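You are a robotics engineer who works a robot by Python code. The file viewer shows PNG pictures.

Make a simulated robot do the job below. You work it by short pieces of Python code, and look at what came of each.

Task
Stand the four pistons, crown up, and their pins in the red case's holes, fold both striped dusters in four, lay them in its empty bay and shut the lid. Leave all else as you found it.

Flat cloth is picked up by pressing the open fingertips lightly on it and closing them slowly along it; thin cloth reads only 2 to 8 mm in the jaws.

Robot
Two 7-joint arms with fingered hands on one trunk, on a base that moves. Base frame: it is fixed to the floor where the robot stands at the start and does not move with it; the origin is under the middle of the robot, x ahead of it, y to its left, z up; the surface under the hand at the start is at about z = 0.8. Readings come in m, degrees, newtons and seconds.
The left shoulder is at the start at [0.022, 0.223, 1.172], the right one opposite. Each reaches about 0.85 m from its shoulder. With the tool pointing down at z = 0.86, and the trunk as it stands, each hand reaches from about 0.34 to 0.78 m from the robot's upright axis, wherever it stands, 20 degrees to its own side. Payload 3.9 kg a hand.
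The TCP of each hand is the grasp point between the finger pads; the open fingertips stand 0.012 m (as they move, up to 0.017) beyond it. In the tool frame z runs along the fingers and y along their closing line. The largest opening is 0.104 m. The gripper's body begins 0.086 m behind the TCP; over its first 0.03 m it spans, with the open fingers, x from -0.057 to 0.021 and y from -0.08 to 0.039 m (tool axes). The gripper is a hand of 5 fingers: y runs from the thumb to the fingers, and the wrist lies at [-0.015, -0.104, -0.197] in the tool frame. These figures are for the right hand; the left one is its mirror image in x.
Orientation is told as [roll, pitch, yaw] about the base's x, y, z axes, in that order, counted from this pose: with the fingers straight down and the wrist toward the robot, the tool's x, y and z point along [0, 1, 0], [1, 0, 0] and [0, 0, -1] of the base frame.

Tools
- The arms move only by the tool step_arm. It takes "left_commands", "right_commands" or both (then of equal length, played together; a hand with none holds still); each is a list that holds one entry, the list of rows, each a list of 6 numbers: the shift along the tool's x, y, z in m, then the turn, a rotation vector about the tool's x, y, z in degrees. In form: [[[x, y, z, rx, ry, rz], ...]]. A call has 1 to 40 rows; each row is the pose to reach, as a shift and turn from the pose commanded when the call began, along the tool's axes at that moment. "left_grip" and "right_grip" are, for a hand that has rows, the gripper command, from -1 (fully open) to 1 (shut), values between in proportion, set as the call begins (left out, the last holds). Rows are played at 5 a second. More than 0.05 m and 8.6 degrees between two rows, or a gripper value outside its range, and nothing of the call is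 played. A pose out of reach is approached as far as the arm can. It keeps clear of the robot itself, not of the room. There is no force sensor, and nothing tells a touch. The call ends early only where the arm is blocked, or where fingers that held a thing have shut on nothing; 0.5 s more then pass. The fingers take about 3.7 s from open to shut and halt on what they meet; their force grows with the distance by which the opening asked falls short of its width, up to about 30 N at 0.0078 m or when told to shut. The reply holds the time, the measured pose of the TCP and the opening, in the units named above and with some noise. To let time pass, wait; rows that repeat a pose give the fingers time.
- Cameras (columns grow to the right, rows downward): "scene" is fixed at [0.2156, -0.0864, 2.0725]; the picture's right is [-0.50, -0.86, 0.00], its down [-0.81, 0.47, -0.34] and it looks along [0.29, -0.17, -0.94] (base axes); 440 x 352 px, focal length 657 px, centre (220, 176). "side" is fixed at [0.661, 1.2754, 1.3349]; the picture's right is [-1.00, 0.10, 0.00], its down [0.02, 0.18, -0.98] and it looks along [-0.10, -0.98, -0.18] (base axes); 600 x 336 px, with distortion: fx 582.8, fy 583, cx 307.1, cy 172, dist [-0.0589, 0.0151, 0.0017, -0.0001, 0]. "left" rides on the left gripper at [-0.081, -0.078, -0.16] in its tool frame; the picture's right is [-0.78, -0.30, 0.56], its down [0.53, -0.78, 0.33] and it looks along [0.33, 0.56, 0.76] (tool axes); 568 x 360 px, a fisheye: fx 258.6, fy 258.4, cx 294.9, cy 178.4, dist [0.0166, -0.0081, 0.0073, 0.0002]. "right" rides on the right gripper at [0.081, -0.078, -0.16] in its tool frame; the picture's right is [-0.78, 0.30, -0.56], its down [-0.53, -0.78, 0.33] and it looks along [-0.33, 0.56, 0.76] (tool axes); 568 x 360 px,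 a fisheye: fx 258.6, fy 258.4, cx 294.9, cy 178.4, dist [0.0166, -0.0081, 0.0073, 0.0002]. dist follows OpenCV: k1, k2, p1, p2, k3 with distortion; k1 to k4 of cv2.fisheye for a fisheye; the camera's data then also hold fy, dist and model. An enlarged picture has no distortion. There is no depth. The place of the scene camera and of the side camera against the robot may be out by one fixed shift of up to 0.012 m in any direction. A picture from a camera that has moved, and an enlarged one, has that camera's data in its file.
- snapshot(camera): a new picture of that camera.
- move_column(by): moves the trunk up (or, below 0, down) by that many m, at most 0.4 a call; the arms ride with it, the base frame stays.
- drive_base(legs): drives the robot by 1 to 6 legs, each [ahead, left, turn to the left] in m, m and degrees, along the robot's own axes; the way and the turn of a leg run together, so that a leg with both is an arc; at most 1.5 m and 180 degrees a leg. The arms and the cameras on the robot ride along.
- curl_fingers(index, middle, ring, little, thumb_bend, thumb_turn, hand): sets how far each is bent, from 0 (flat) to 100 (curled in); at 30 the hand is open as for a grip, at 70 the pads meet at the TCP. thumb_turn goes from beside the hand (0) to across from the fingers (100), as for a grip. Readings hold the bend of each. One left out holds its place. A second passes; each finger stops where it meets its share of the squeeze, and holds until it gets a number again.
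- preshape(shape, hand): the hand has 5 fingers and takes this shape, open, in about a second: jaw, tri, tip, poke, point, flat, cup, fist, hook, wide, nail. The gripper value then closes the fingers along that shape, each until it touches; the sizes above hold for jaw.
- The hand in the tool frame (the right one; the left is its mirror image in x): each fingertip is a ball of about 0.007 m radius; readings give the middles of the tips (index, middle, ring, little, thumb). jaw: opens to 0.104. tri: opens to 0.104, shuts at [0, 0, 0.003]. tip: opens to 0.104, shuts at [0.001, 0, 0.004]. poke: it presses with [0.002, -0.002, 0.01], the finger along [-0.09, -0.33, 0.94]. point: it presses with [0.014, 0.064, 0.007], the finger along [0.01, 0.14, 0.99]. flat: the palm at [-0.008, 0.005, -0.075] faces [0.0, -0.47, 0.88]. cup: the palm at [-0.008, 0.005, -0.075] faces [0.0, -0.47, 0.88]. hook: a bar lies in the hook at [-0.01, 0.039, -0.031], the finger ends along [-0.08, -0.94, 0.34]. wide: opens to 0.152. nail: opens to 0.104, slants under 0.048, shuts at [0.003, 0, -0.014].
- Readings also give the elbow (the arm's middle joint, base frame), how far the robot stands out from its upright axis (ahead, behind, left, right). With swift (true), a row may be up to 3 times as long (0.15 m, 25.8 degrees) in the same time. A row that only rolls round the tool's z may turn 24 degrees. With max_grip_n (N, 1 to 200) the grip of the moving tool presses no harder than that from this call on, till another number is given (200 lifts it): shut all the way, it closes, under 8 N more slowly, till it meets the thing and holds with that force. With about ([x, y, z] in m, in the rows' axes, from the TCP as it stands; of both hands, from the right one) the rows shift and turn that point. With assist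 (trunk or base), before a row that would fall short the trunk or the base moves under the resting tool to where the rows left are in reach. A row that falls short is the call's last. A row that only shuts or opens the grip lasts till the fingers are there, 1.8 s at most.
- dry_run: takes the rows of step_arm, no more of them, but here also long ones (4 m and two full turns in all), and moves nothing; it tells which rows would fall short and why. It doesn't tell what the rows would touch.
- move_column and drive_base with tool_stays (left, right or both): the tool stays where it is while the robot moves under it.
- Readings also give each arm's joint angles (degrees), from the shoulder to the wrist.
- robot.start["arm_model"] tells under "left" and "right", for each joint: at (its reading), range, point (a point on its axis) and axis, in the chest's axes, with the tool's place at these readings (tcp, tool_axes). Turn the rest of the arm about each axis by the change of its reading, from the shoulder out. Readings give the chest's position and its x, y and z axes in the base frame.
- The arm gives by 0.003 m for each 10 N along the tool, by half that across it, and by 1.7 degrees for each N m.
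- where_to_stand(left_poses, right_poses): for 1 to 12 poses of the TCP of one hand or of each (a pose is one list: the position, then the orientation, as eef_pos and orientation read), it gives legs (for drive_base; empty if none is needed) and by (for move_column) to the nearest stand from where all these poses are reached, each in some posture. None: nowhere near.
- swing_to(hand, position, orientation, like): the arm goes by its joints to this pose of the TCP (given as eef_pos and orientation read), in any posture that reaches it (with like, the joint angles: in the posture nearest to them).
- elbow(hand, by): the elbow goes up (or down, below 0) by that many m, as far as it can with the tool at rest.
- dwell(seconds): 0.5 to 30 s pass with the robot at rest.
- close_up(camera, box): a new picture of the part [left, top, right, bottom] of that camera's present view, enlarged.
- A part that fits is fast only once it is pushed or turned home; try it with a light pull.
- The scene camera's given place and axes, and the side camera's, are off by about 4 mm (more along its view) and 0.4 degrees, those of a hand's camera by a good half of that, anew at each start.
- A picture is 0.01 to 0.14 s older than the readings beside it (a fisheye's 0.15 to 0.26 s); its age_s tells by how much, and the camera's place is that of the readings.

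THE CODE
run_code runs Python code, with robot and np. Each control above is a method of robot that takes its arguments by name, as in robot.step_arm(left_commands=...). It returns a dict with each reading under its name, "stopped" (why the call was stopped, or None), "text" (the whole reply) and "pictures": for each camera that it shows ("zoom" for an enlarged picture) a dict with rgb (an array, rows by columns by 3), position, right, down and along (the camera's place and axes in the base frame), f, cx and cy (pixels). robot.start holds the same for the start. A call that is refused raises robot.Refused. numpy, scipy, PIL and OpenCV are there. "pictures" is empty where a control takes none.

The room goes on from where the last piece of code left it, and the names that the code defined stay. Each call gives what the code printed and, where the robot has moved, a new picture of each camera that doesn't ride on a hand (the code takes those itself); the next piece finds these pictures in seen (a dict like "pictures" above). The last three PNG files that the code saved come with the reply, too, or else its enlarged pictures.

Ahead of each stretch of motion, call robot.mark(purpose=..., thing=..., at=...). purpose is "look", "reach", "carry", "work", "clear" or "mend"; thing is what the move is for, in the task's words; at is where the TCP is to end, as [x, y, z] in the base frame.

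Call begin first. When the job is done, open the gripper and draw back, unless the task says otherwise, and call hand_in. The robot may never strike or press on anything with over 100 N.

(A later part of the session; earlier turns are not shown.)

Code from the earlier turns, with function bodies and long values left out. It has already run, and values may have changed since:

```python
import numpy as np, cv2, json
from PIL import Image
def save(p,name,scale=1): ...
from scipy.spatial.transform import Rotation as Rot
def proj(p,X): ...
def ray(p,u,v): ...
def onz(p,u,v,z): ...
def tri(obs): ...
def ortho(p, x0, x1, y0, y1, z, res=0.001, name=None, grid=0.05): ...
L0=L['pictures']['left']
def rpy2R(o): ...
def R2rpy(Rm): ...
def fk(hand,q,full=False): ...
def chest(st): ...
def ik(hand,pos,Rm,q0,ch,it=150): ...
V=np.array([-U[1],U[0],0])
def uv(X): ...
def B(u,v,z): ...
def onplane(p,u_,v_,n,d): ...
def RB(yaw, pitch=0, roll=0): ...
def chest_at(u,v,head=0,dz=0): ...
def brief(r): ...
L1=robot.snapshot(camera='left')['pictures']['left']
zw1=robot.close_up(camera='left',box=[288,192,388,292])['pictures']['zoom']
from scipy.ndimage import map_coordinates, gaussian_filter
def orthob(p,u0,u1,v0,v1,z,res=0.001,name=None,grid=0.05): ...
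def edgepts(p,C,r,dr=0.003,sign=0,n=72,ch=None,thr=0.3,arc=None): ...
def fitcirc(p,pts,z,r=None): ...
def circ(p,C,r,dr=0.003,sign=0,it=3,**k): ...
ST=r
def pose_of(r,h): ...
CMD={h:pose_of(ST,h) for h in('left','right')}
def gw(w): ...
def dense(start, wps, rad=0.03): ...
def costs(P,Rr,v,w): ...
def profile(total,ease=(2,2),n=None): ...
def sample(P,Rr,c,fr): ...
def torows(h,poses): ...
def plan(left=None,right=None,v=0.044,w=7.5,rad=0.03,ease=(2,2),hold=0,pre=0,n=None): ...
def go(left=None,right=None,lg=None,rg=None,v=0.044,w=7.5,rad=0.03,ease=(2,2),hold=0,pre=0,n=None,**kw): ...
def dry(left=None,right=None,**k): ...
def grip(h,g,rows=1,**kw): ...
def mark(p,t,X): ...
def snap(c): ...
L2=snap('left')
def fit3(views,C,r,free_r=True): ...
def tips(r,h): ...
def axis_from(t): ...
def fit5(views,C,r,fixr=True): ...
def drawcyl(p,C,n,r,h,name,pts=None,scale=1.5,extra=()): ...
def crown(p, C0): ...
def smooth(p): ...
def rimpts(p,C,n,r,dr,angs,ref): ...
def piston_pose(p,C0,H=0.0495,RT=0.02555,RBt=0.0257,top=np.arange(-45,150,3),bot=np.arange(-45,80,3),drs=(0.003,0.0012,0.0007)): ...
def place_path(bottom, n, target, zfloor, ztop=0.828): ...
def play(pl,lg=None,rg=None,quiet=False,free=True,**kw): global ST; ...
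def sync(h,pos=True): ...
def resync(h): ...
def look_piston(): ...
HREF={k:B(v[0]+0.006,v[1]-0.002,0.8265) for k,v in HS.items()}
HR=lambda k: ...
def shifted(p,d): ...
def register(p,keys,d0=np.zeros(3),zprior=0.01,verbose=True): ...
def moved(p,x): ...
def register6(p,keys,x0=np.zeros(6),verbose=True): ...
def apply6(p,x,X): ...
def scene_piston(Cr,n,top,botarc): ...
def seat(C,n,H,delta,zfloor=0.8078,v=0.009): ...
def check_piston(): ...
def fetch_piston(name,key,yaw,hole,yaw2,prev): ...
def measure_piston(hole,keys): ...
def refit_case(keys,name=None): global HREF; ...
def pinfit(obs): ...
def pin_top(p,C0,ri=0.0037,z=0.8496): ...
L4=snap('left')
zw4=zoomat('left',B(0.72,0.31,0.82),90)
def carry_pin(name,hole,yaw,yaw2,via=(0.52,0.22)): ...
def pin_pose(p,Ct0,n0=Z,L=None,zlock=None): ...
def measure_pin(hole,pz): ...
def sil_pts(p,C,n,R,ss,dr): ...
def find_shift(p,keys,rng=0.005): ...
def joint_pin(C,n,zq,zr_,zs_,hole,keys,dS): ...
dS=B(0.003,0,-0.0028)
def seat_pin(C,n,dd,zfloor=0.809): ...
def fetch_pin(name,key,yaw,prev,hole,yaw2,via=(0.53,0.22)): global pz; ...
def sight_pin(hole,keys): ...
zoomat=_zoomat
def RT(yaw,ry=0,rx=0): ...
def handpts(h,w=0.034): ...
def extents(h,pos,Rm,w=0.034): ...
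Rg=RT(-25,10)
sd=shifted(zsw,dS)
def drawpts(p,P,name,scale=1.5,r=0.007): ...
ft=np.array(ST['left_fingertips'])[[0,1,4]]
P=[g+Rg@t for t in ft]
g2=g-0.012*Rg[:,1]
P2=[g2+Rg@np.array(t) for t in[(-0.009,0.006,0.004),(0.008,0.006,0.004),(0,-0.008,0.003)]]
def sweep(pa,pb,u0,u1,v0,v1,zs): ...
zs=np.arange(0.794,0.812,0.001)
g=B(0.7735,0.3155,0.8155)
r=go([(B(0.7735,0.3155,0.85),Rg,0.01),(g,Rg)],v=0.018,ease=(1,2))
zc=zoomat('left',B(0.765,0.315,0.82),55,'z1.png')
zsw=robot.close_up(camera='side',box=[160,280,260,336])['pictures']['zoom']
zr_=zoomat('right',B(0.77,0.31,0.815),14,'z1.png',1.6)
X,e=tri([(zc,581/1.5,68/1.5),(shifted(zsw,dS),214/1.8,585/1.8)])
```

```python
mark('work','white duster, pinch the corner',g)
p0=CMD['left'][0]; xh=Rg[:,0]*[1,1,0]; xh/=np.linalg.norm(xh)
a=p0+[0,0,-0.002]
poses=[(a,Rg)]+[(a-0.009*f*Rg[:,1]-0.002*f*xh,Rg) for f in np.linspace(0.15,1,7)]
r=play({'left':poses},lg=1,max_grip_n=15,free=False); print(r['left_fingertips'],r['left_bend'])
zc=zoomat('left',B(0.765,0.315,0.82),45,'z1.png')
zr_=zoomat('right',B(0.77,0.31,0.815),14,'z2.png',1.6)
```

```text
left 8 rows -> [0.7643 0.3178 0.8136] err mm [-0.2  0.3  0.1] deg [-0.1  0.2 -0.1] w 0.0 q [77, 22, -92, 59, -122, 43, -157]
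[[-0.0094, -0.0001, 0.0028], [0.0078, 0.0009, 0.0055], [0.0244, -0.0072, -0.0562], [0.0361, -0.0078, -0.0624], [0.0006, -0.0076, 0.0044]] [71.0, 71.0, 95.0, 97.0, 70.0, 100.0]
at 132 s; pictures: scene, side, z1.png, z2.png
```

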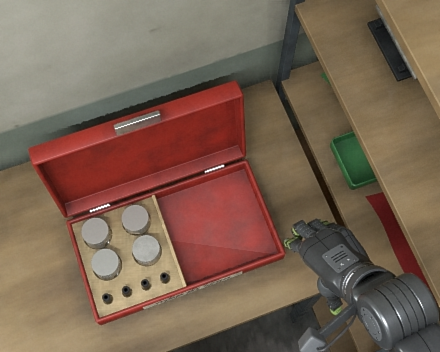

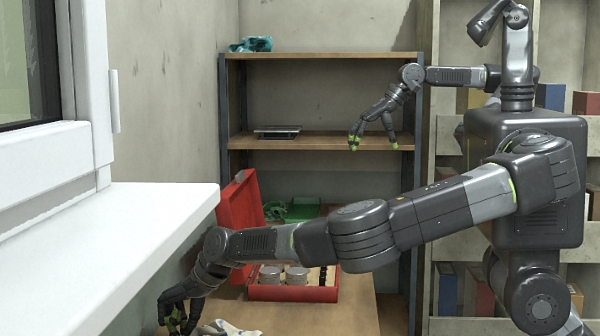

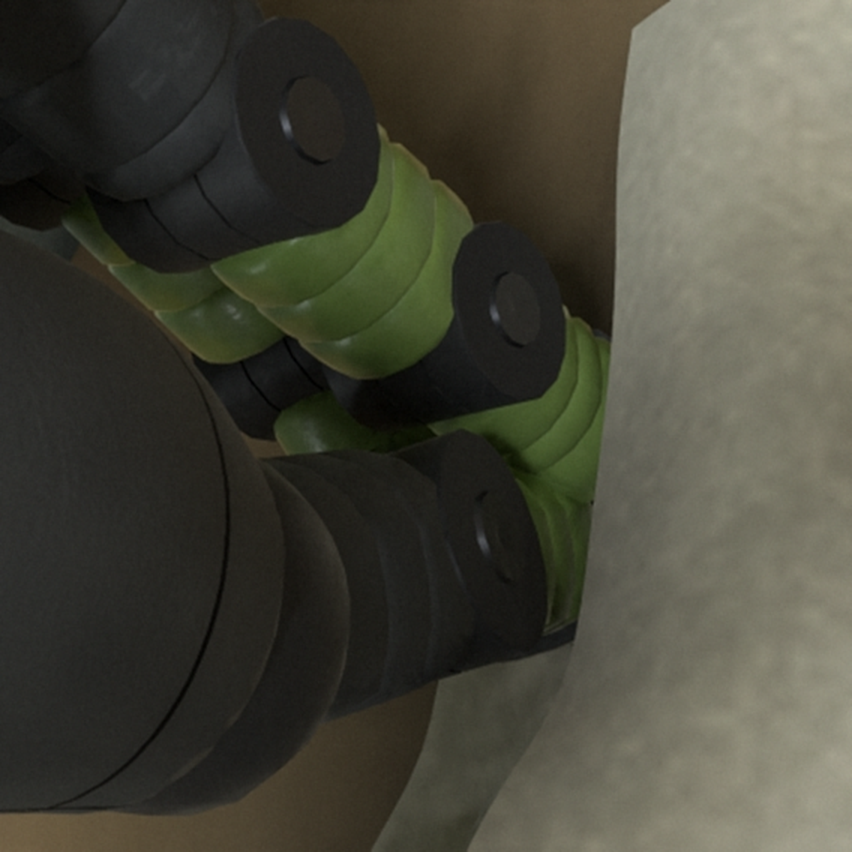

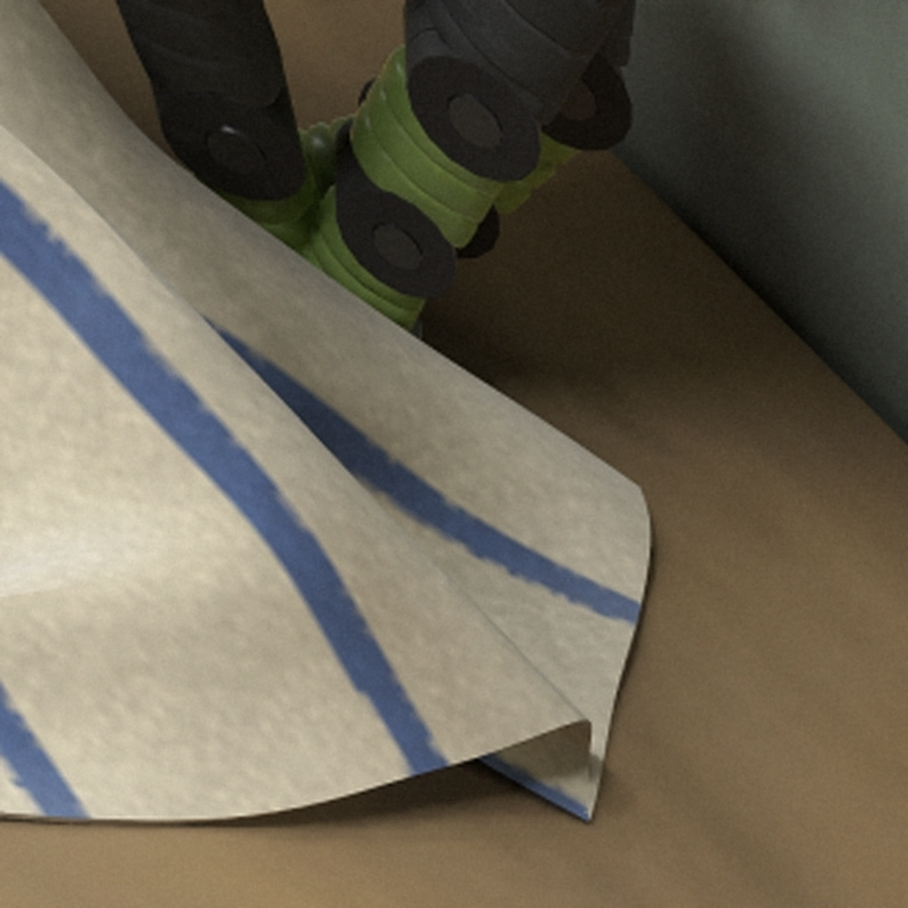

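```python
p0=CMD['left'][0]
r=go([(p0+B(-0.003,0,0.03),Rg)],v=0.015,ease=(1,1)); print(r['left_fingertips'])
zc=zoomat('left',B(0.765,0.315,0.82),55,'z1.png')
zr_=zoomat('right',B(0.77,0.31,0.825),14,'z2.png',1.6)
zsw=robot.close_up(camera='side',box=[160,280,260,336])['pictures']['zoom']; save(zsw,'z3.png',1.8)
```

```text
left 4 rows -> [0.7609 0.3176 0.8431] err mm [-0.6  0.1 -0.4] deg [-0.2  0.2 -0.1] w 0.0 q [80, 24, -92, 64, -121, 46, -156]
[[-0.0075, 0.0, 0.003], [0.0093, 0.0038, 0.0036], [0.0252, -0.0074, -0.058], [0.0356, -0.0083, -0.0646], [0.0003, -0.007, 0.0022]]
at 134 s; pictures: scene, side, z1.png, z2.png, z3.png
```

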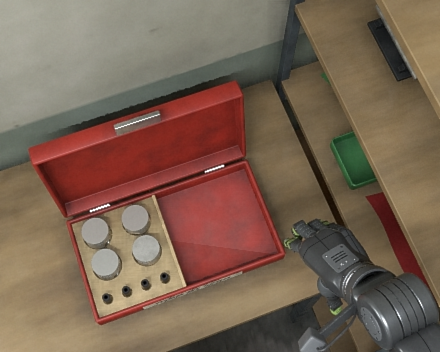

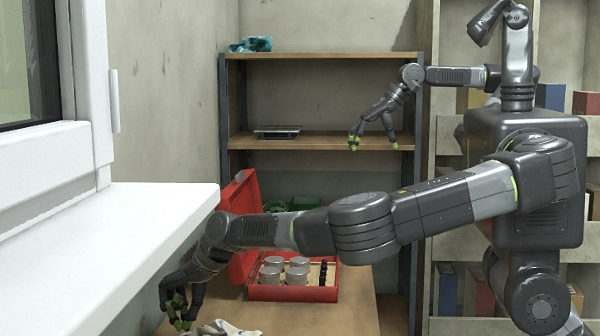

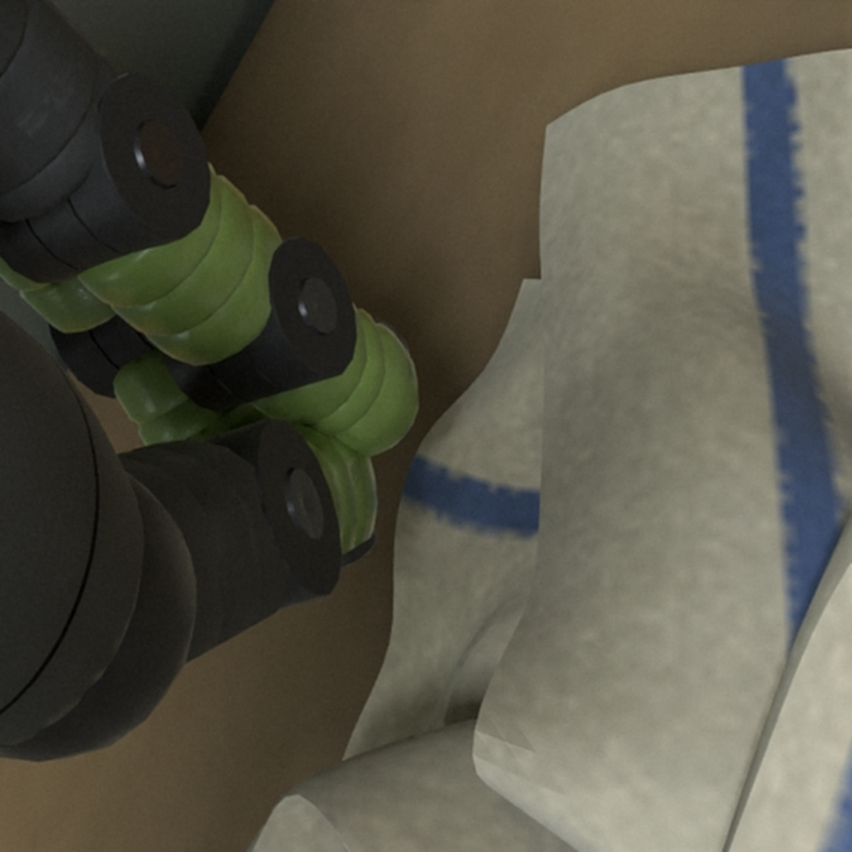

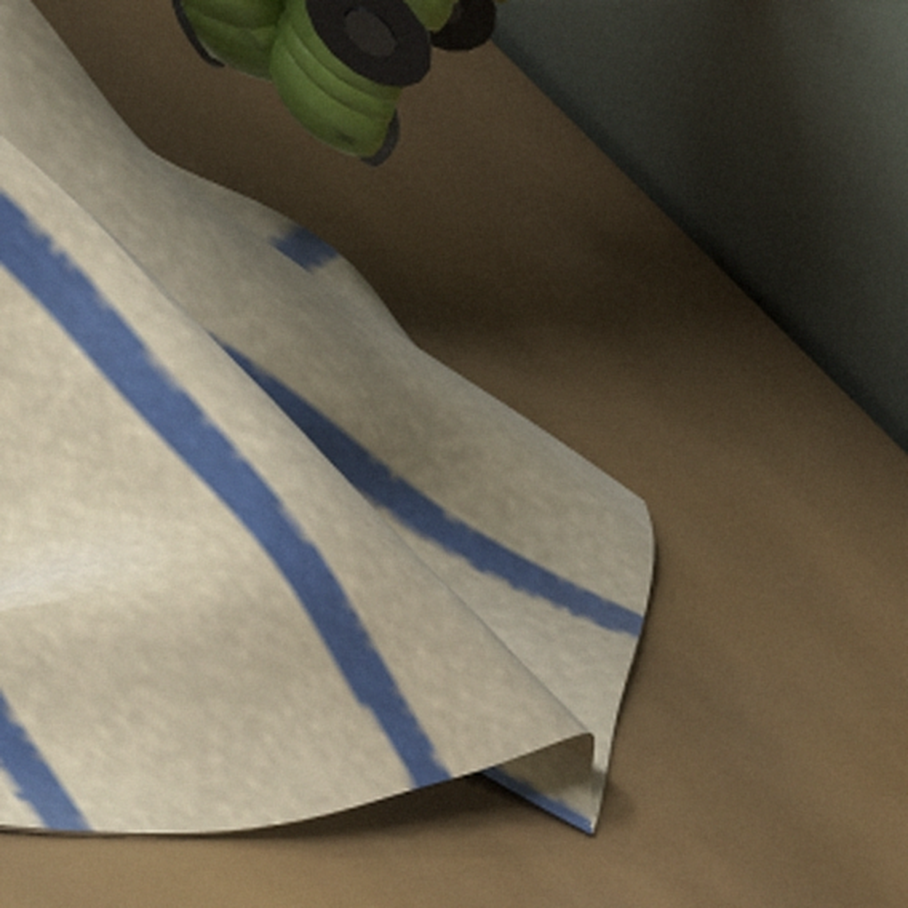

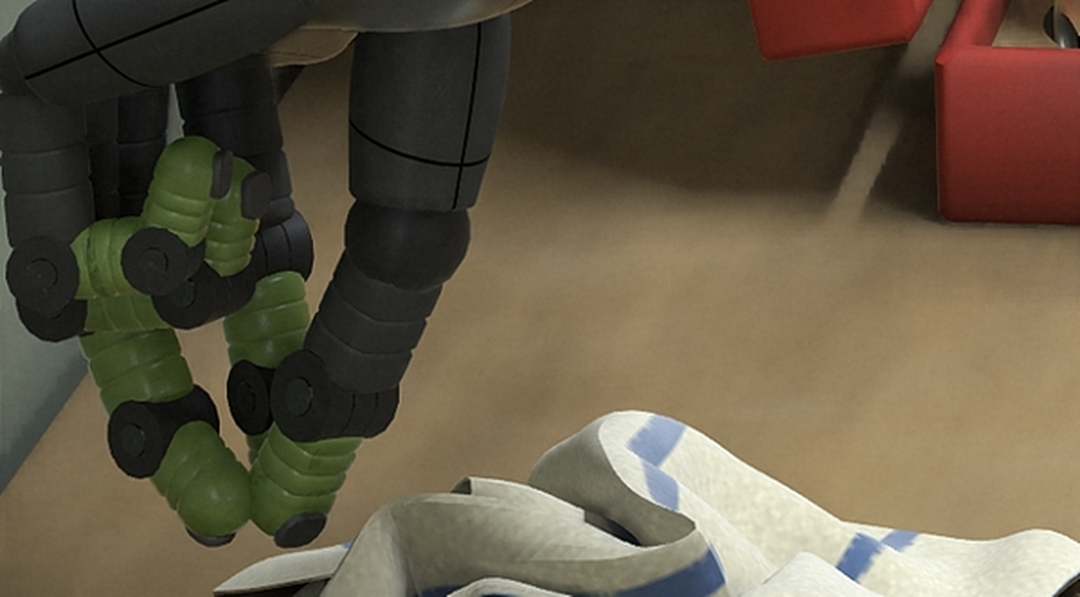

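```python
zsc_=shifted(zoomat('side',B(0.56,0.1,0.82),50,'z1.png',1.8),dS)
zc2=zoomat('left',B(0.74,0.285,0.82),60,'z2.png',1.6)
zr2=shifted(zoomat('right',B(0.74,0.28,0.82),18,'z3.png',1.6),B(0.003,0.002,0))
for k in HREF: print(k,(proj(zsc_,HREF[k]+[0,0,0.0315 if k[0]!='p' else 0.027])*1.8).round(0))
```

```text
p1 [728. 202.]
p2 [733. 166.]
p3 [739. 132.]
p4 [744.  99.]
BL [385. 165.]
BR [415.  94.]
FL [562. 169.]
FR [581.  98.]
at 134 s; pictures: z1.png, z2.png, z3.png
```

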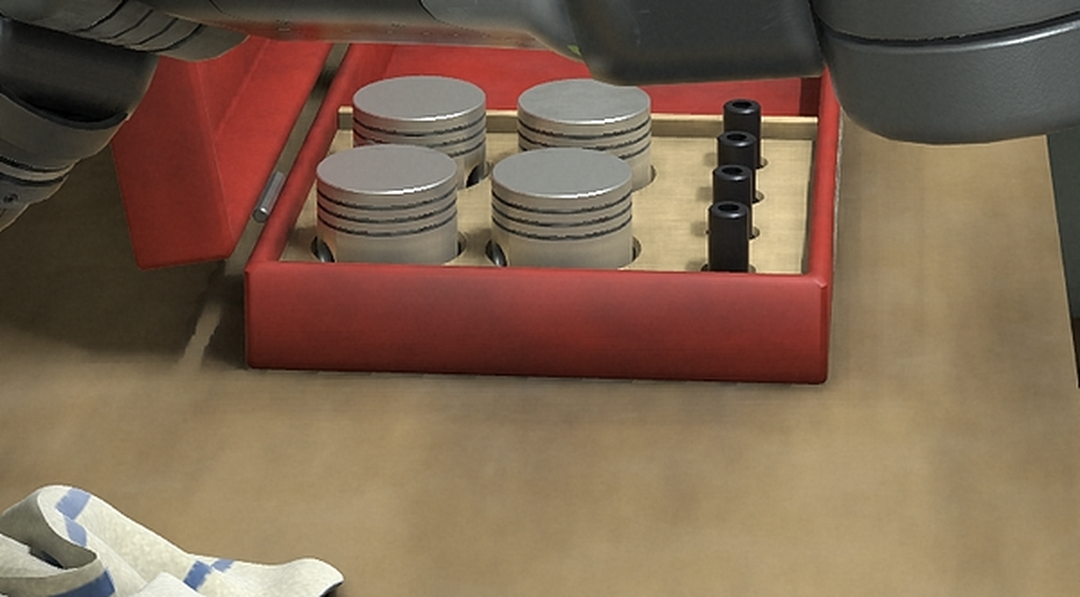

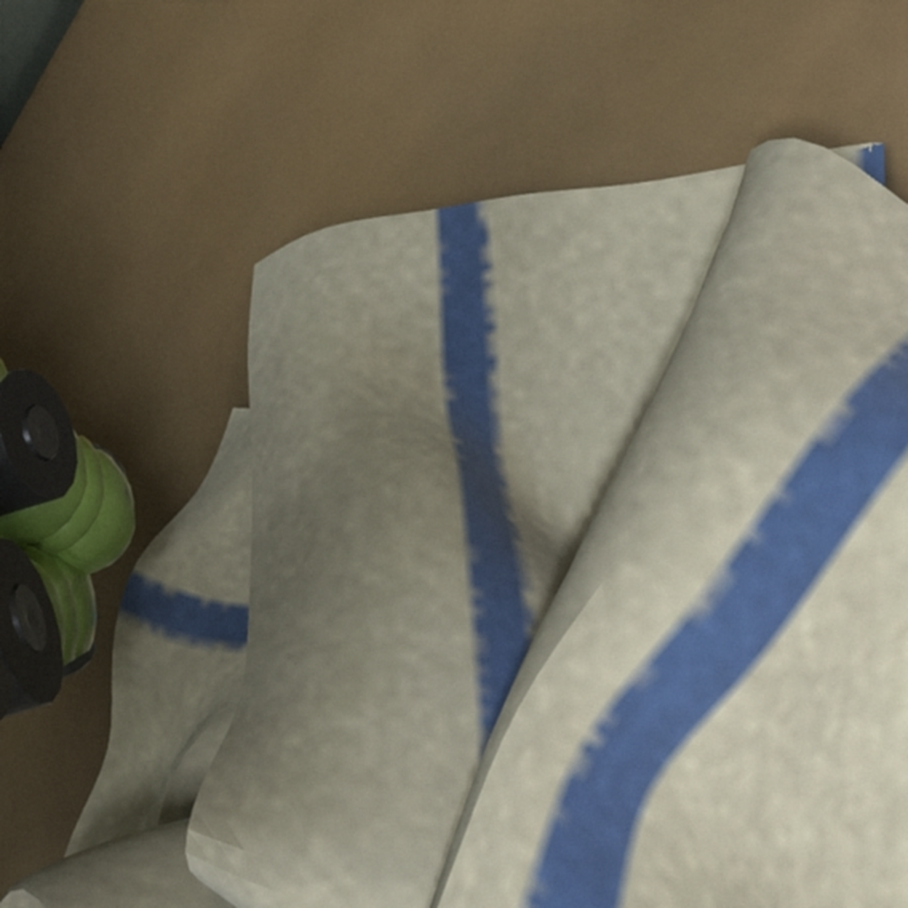

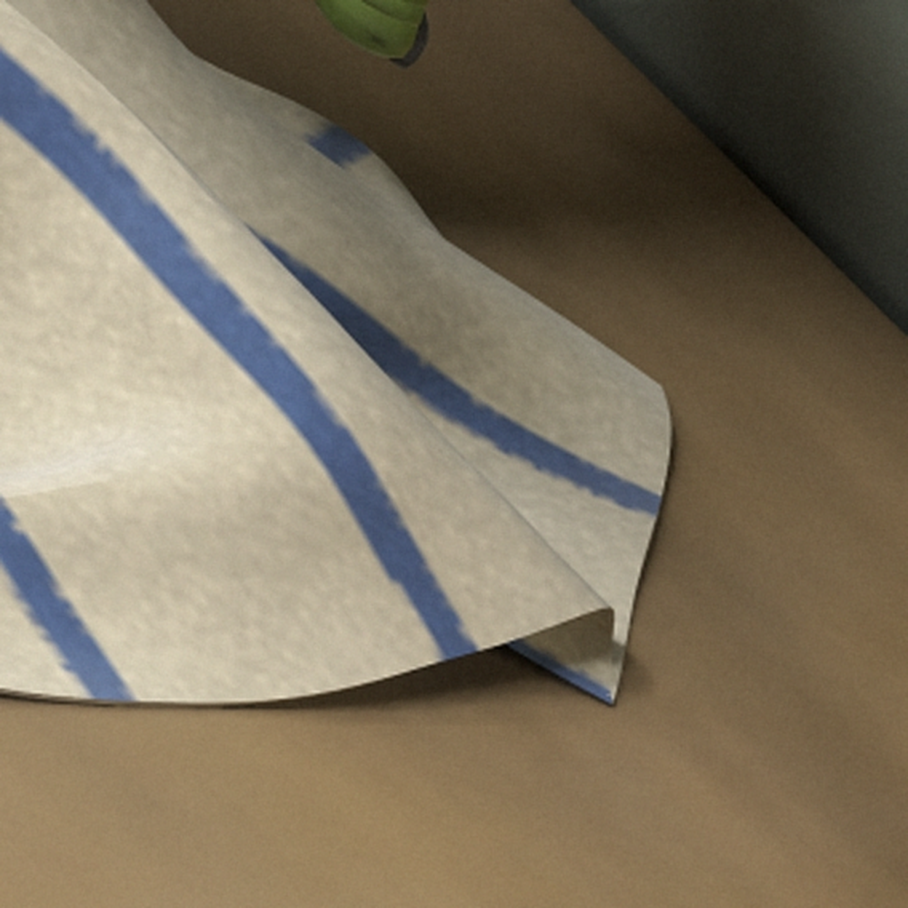

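```python
print('case bottom',[uv(onplane(zsc_,a/1.8,b/1.8,V,0.1005)).round(4) for a,b in[(252,368),(822,383),(252,268),(822,282)]])
for n,obs in dict(tip2=[(zc2,255/1.6,264/1.6),(zr2,662/1.6,387/1.6)],s1=[(zc2,459/1.6,207/1.6),(zr2,659/1.6,504/1.6)],Z=[(zc2,885/1.6,143/1.6),(zr2,615/1.6,705/1.6)],ridge=[(zc2,775/1.6,140/1.6),(zr2,610/1.6,608/1.6)]).items():
    X,e=tri(obs); print(n,uv(X).round(4),np.round(e,4))
X,e=tri([(zc2,885/1.6,143/1.6),(zw1,744/1.7,226/1.7),(zw4,726/1.7,411/1.7)]); print('Z',uv(X),e)
orthob(zc2,0.68,0.80,0.22,0.34,0.806,0.00015,'z1.png',0.01);
```

```text
case bottom [array([0.6681, 0.1005, 0.7997]), array([0.4645, 0.1005, 0.7988]), array([0.6674, 0.1005, 0.8373]), array([0.4649, 0.1005, 0.8366])]
tip2 [0.7832 0.2831 0.8013] [0.0002 0.0002]
s1 [0.7606 0.2627 0.8026] [0. 0.]
Z [0.7225 0.2347 0.8006] [0.0002 0.0002]
ridge [0.7276 0.2402 0.8111] [0.0003 0.0003]
Z [0.7229396  0.23486473 0.79598263] [0.00166962494733984, 0.0009943745488758568, 0.0010361364974290747]
at 134 s; pictures: z1.png
```

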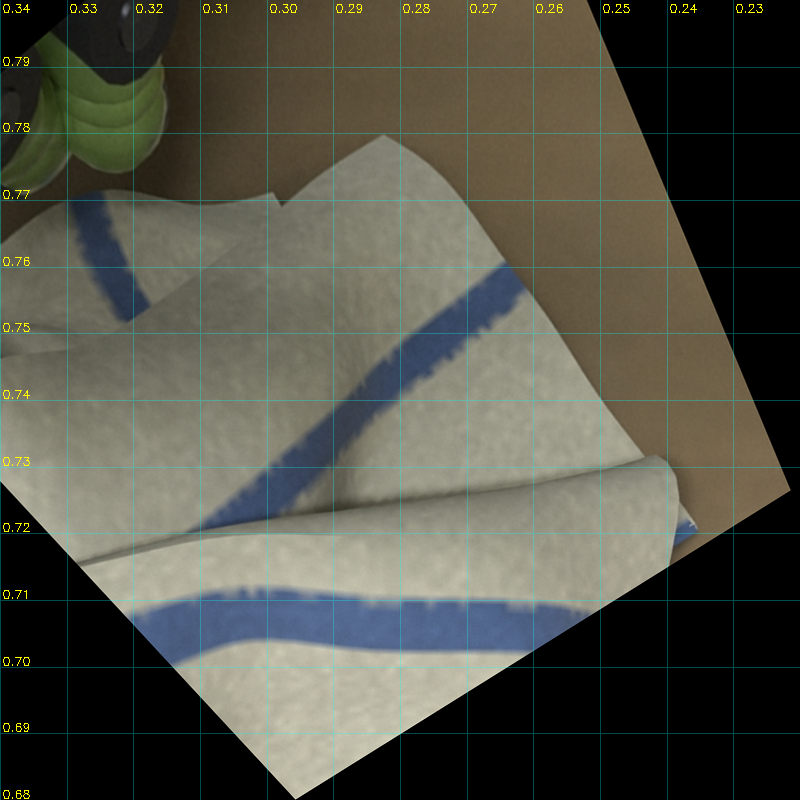

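```python
sync('left')
e_=B(0.8,0.6,0); n_=B(-0.6,0.8,0); tip2=B(0.783,0.283,0)
Rg=RT(33,0,0); print('tool y',uv(Rg[:,1]).round(2))
Rg=RT(33,0,-1.5); ft=np.array([(-0.009,0.0245,0.004),(0.008,0.0245,0.004),(0,-0.025,0.0024)])
if (Rg@ft[2])[2]-(Rg@ft[0])[2]>0.0016: Rg=RT(33,0,1.5)
g=tip2-0.0325*e_+0.0115*n_+[0,0,0.8095]
print([uv(g+Rg@t).round(4) for t in ft], extents('left',g,Rg,0.035))
mark('mend','white duster, a corner',g)
r=go([(B(0.756,0.29,0.865),RT(10,4),0.02),(g+B(0.004,0.002,0.04),Rg,0.015),(g+B(0.002,0.001,0.012),Rg,0.005),(g,Rg)],lg=gw(0.035),v=0.018,ease=(1,2),free=False); print(r['left_fingertips'])
zc=zoomat('left',g,55,'z1.png')
zr_=zoomat('right',g,16,'z2.png',1.6)
```

```text
tool y [0.84 0.54 0.  ]
[array([0.7756, 0.2785, 0.8061]), array([0.7664, 0.2928, 0.8061]), array([0.7292, 0.2591, 0.8064])] (array([0.6  , 0.138, 0.799]), array([0.798, 0.337, 1.054]))
left 12 rows -> [0.7503 0.2721 0.8127] err mm [ 0.2 -0.6  3.2] deg [-0.2  0.1  0.1] w 0.0357 q [76, 6, -92, 52, -140, 74, -90]
[[-0.0075, 0.0242, 0.0038], [0.0093, 0.0247, 0.0039], [0.0247, -0.007, -0.0546], [0.0357, -0.0084, -0.0622], [-0.0003, -0.025, 0.0029]]
at 137 s; pictures: scene, side, z1.png, z2.png
```

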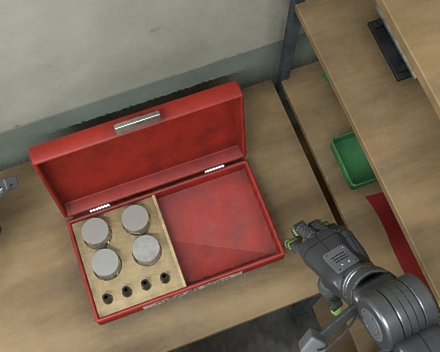

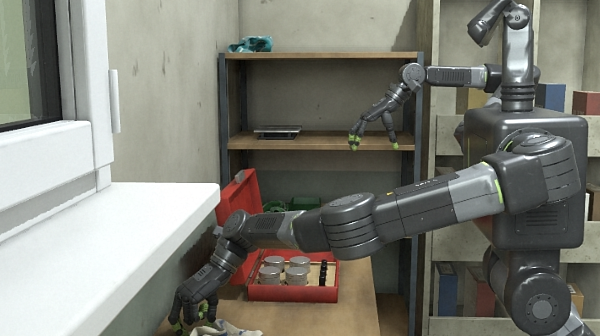

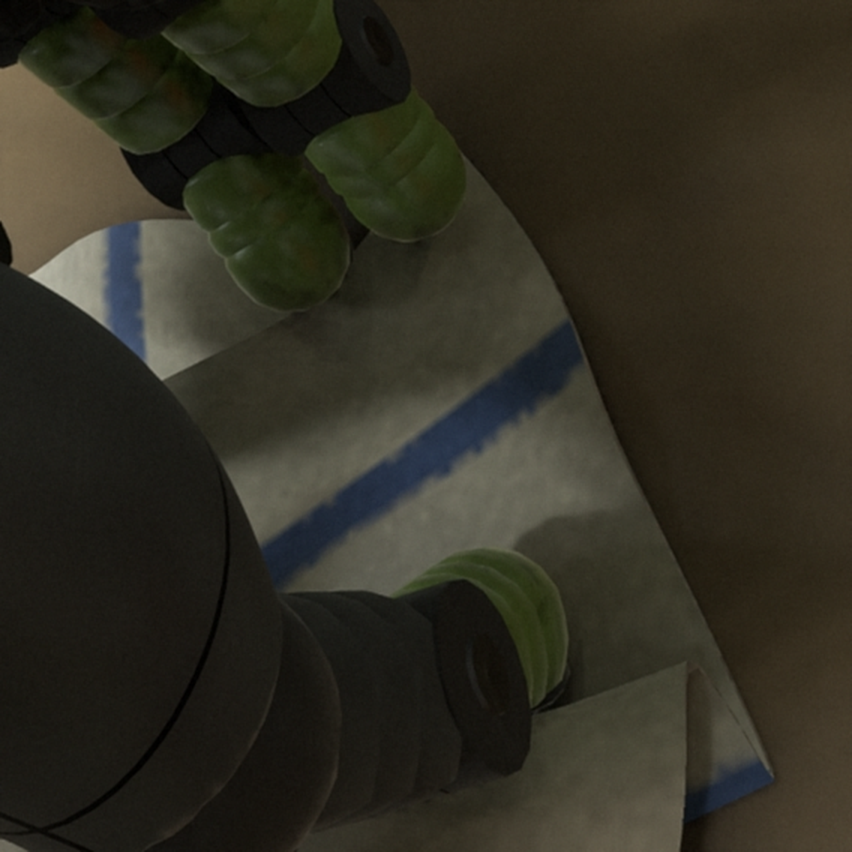

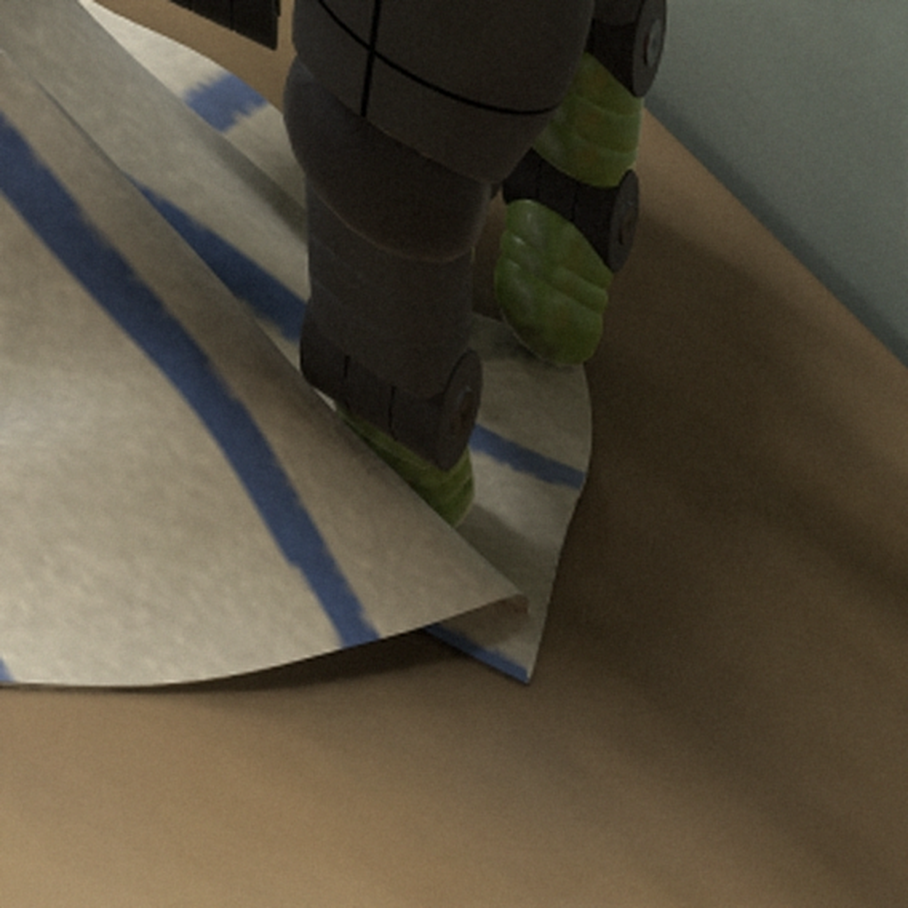

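```python
s_=np.sign(Rot.from_matrix(RB(33).T@Rg).as_rotvec()[0]); R2=RT(33,9,s_*2.5)
a=CMD['left'][0]*[1,1,0]+[0,0,0.8115]
mark('work','white duster, pinch the corner',a)
r=play({'left':[(a+[0,0,-0.001],RT(33,5,s_*2)),(a,R2)]},free=False)
r=play({'left':[(a,R2)]*9},lg=1,max_grip_n=15,free=False); print(r['left_fingertips'],r['left_bend'])
zc=zoomat('left',g,55,'z1.png')
zr_=zoomat('right',g,16,'z2.png',1.6)
```

```text
left 2 rows -> [0.7504 0.2713 0.8135] err mm [ 0.3 -1.4  2. ] deg [-0.4 -0.2  0.3] w 0.0362 q [77, -1, -94, 41, -139, 77, -97]
left 9 rows -> [0.75   0.2725 0.8139] err mm [-0.1 -0.2  2.4] deg [-0.1 -0.3  0.3] w 0.0 q [77, -1, -94, 41, -139, 77, -97]
[[-0.0094, 0.0025, 0.0042], [0.006, 0.0026, 0.0047], [0.0244, -0.0053, -0.0652], [0.0374, -0.0052, -0.0704], [0.0003, -0.011, 0.0039]] [71.0, 70.0, 100.0, 100.0, 70.0, 100.0]
at 142 s; pictures: scene, side, z1.png, z2.png
```

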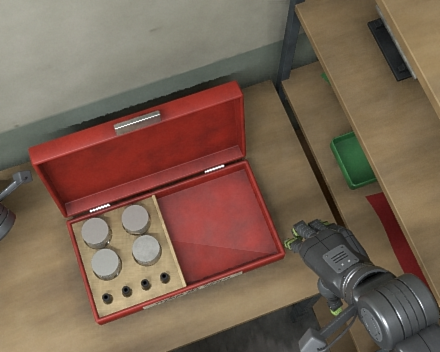

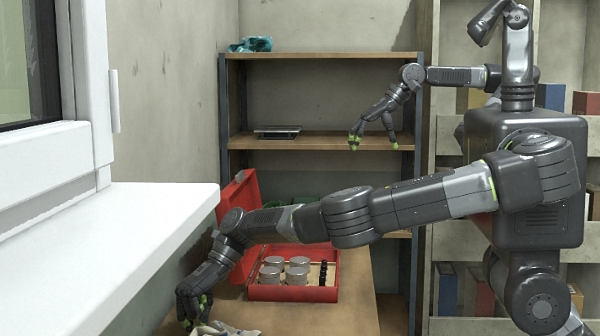

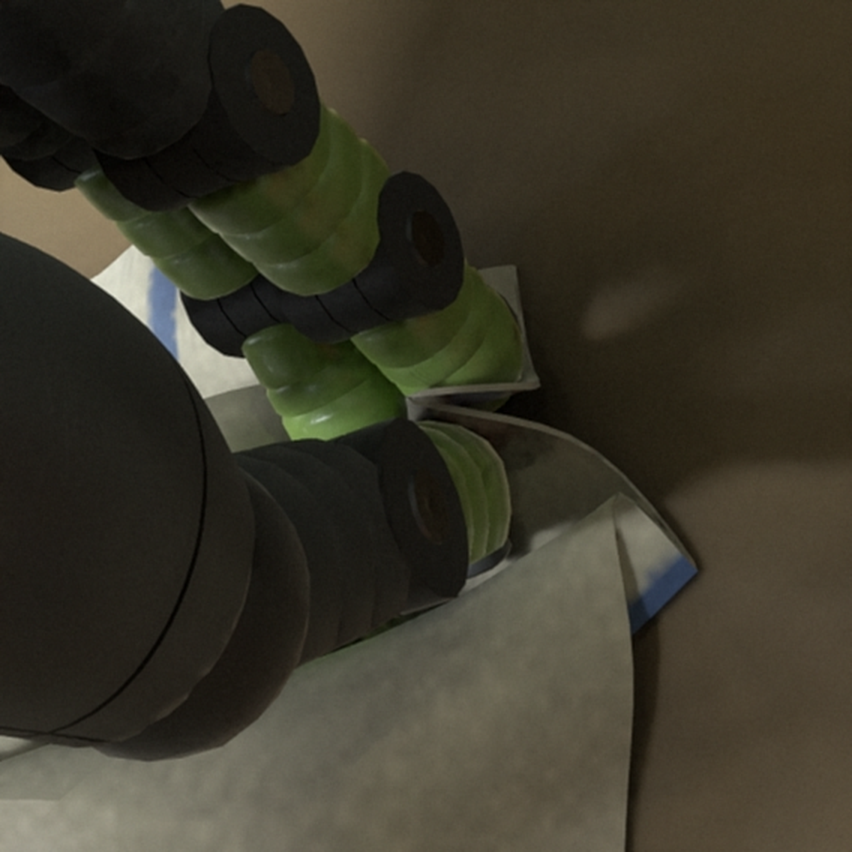

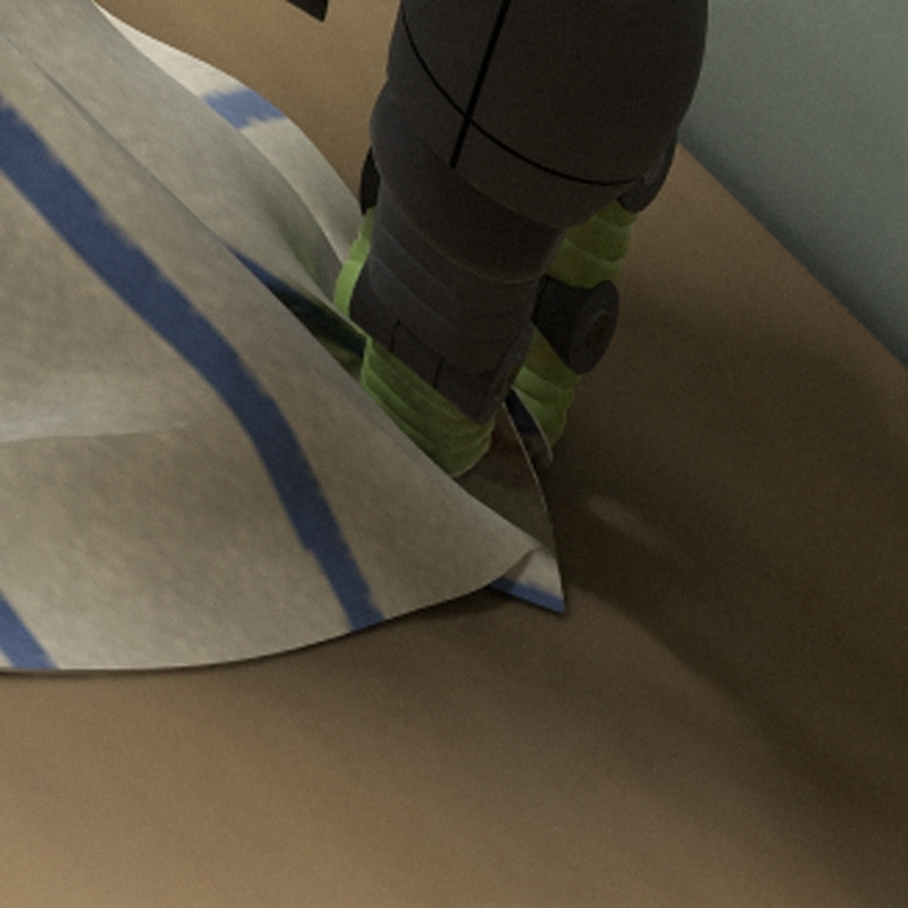

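```python
print('s_',s_, 'tool z for rx=+30',uv(RT(0,0,30)[:,2]).round(2))
qn=ST['left_joint angles']
for yaw,rx,z in[(30,0,1.25),(30,-30,1.25),(20,-30,1.27),(0,-30,1.27),(0,-40,1.27),(0,-20,1.25)]:
    q,e,el=ik('left',B(0.56,0.3,z),RT(yaw,0,rx),qn,chest(ST)); print(yaw,rx,z,round(e,4),q.round(0),uv(el).round(2))
p0=uv(CMD['left'][0])
wp=[(B(p0[0]-0.01,p0[1]+0.005,0.88),RT(30,5,0),0.04),(B(0.60,0.30,1.08),RT(20,0,-15),0.08),(B(0.56,0.30,1.26),RT(10,0,-32))]
dry(wp);
```

```text
s_ -1.0 tool z for rx=+30 [-0.5  -0.   -0.87]
30 0 1.25 0.0001 [129.  25. -87.  93. -94. 110. -89.] [0.36 0.53 1.35]
30 -30 1.25 0.0001 [ 136.   23.  -98.  113. -112.  110.  -75.] [0.35 0.52 1.38]
20 -30 1.27 0.0 [ 126.   29.  -83.  115. -121.  112.  -88.] [0.36 0.55 1.34]
0 -30 1.27 0.0 [ 116.   39.  -71.  121. -123.   98. -106.] [0.36 0.6  1.29]
0 -40 1.27 0.0001 [ 117.   41.  -75.  129. -133.   96. -100.] [0.35 0.61 1.28]
0 -20 1.25 0.0002 [ 115.   37.  -69.  116. -115.  100. -109.] [0.37 0.59 1.28]
every row is in reach
left fingertips at the last pose, as now bent (base frame): [[0.604, 0.201, 1.258], [0.605, 0.216, 1.258], [0.56, 0.235, 1.313], [0.557, 0.246, 1.316], [0.592, 0.21, 1.251]]
at 142 s; pictures: scene, side
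```

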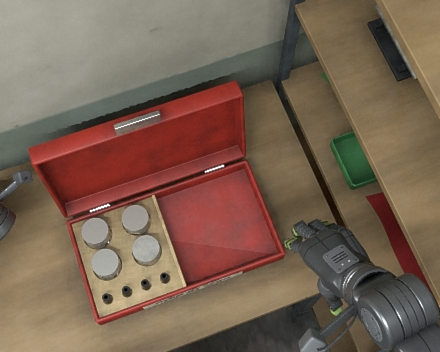

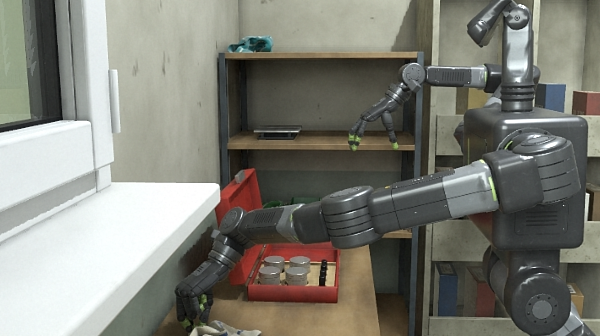

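```python
wp=[(B(p0[0]-0.01,p0[1]+0.005,0.88),RT(30,5,0),0.04),(B(0.61,0.30,1.08),RT(20,0,-8),0.08),(B(0.56,0.30,1.26),RT(10,0,-18))]
mark('work','white duster, lift it by the corner',wp[-1][0])
r=go(wp,v=0.032,ease=(4,4),max_grip_n=20); print(r['left_fingertips'])
def views(X=None,half=None):
    P={c:snap(c) for c in('left','right')}
    return P
P=views(); save(P['left'],'l.png',2); save(P['right'],'r.png',2)
zs_=robot.close_up(camera='side',box=[200,60,420,336])['pictures']['zoom']; save(zs_,'z1.png',2)
```

```text
left 20 rows -> [0.5603 0.2996 1.2604] err mm [ 0.3 -0.4  0.4] deg [-0.   0.   0.4] w 0.0 q [125, 33, -80, 111, -110, 102, -99]
[[-0.0093, 0.0059, 0.0043], [0.009, -0.0049, 0.0009], [0.025, -0.0057, -0.066], [0.0374, -0.0052, -0.0704], [-0.001, -0.0049, 0.0033]]
at 148 s; pictures: scene, side, l.png, r.png, z1.png
```

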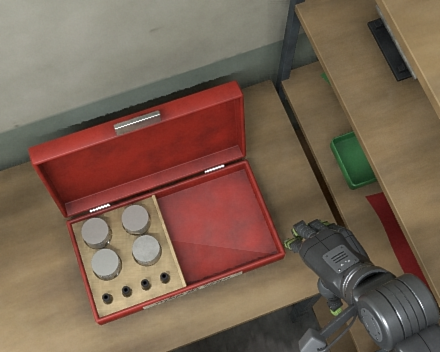

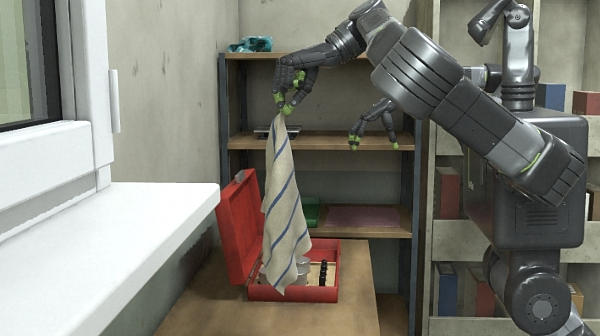

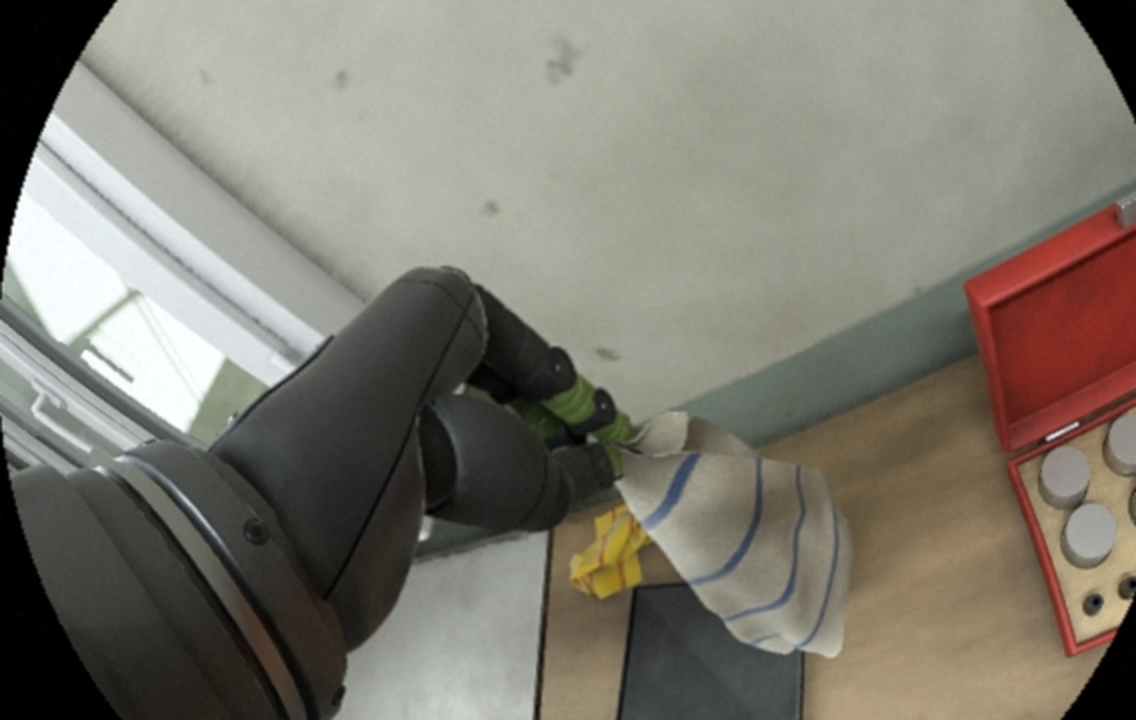

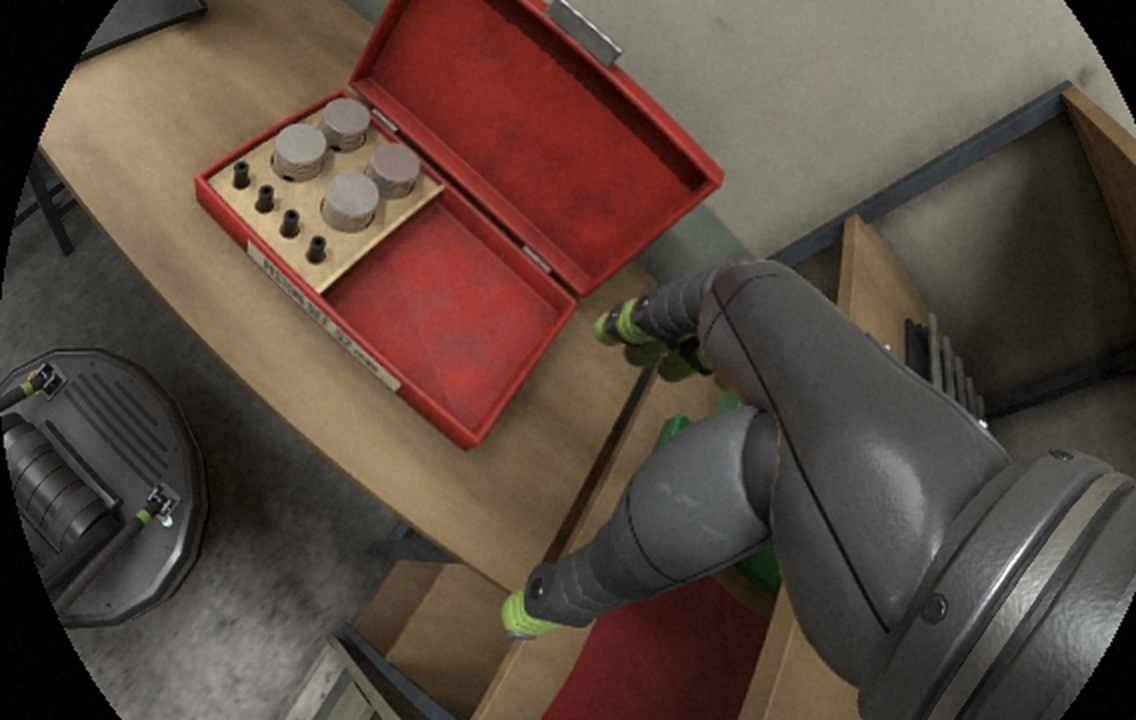

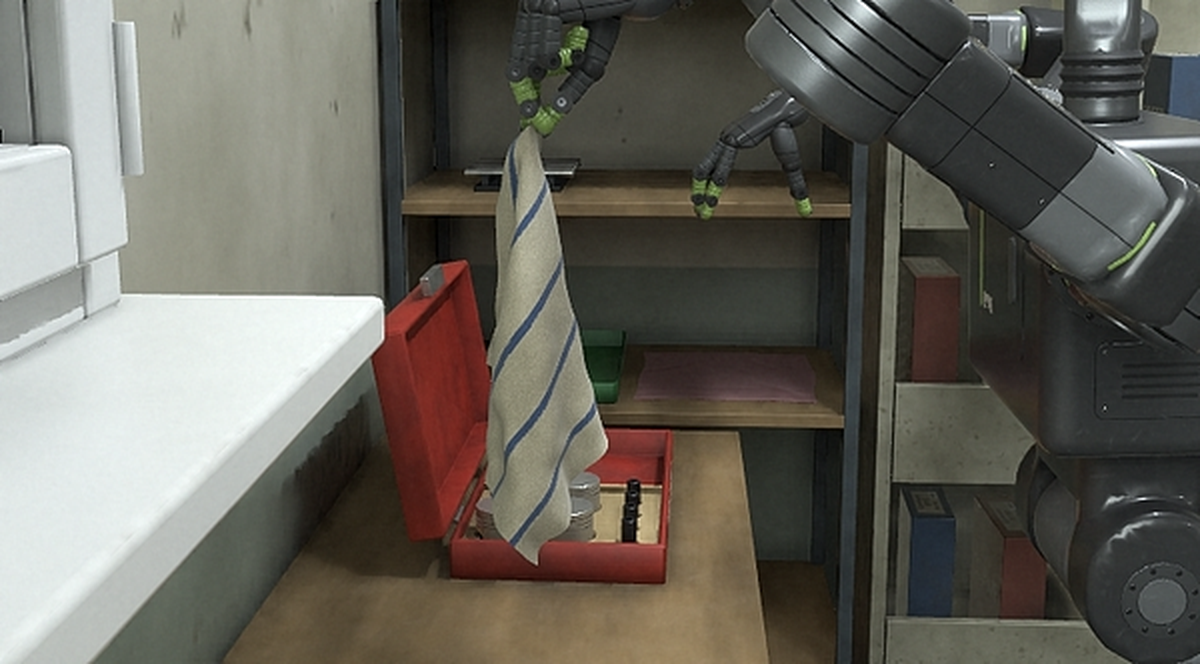

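```python
za=robot.close_up(camera='left',box=[290,190,440,340])['pictures']['zoom']; save(za,'z1.png',1.7)
zb=robot.close_up(camera='side',box=[240,190,330,300])['pictures']['zoom']; save(zb,'z2.png',2)
zc=robot.close_up(camera='left',box=[285,195,355,255])['pictures']['zoom']; save(zc,'z3.png',1.5)
```

```text
at 149 s; pictures: z1.png, z2.png, z3.png
```

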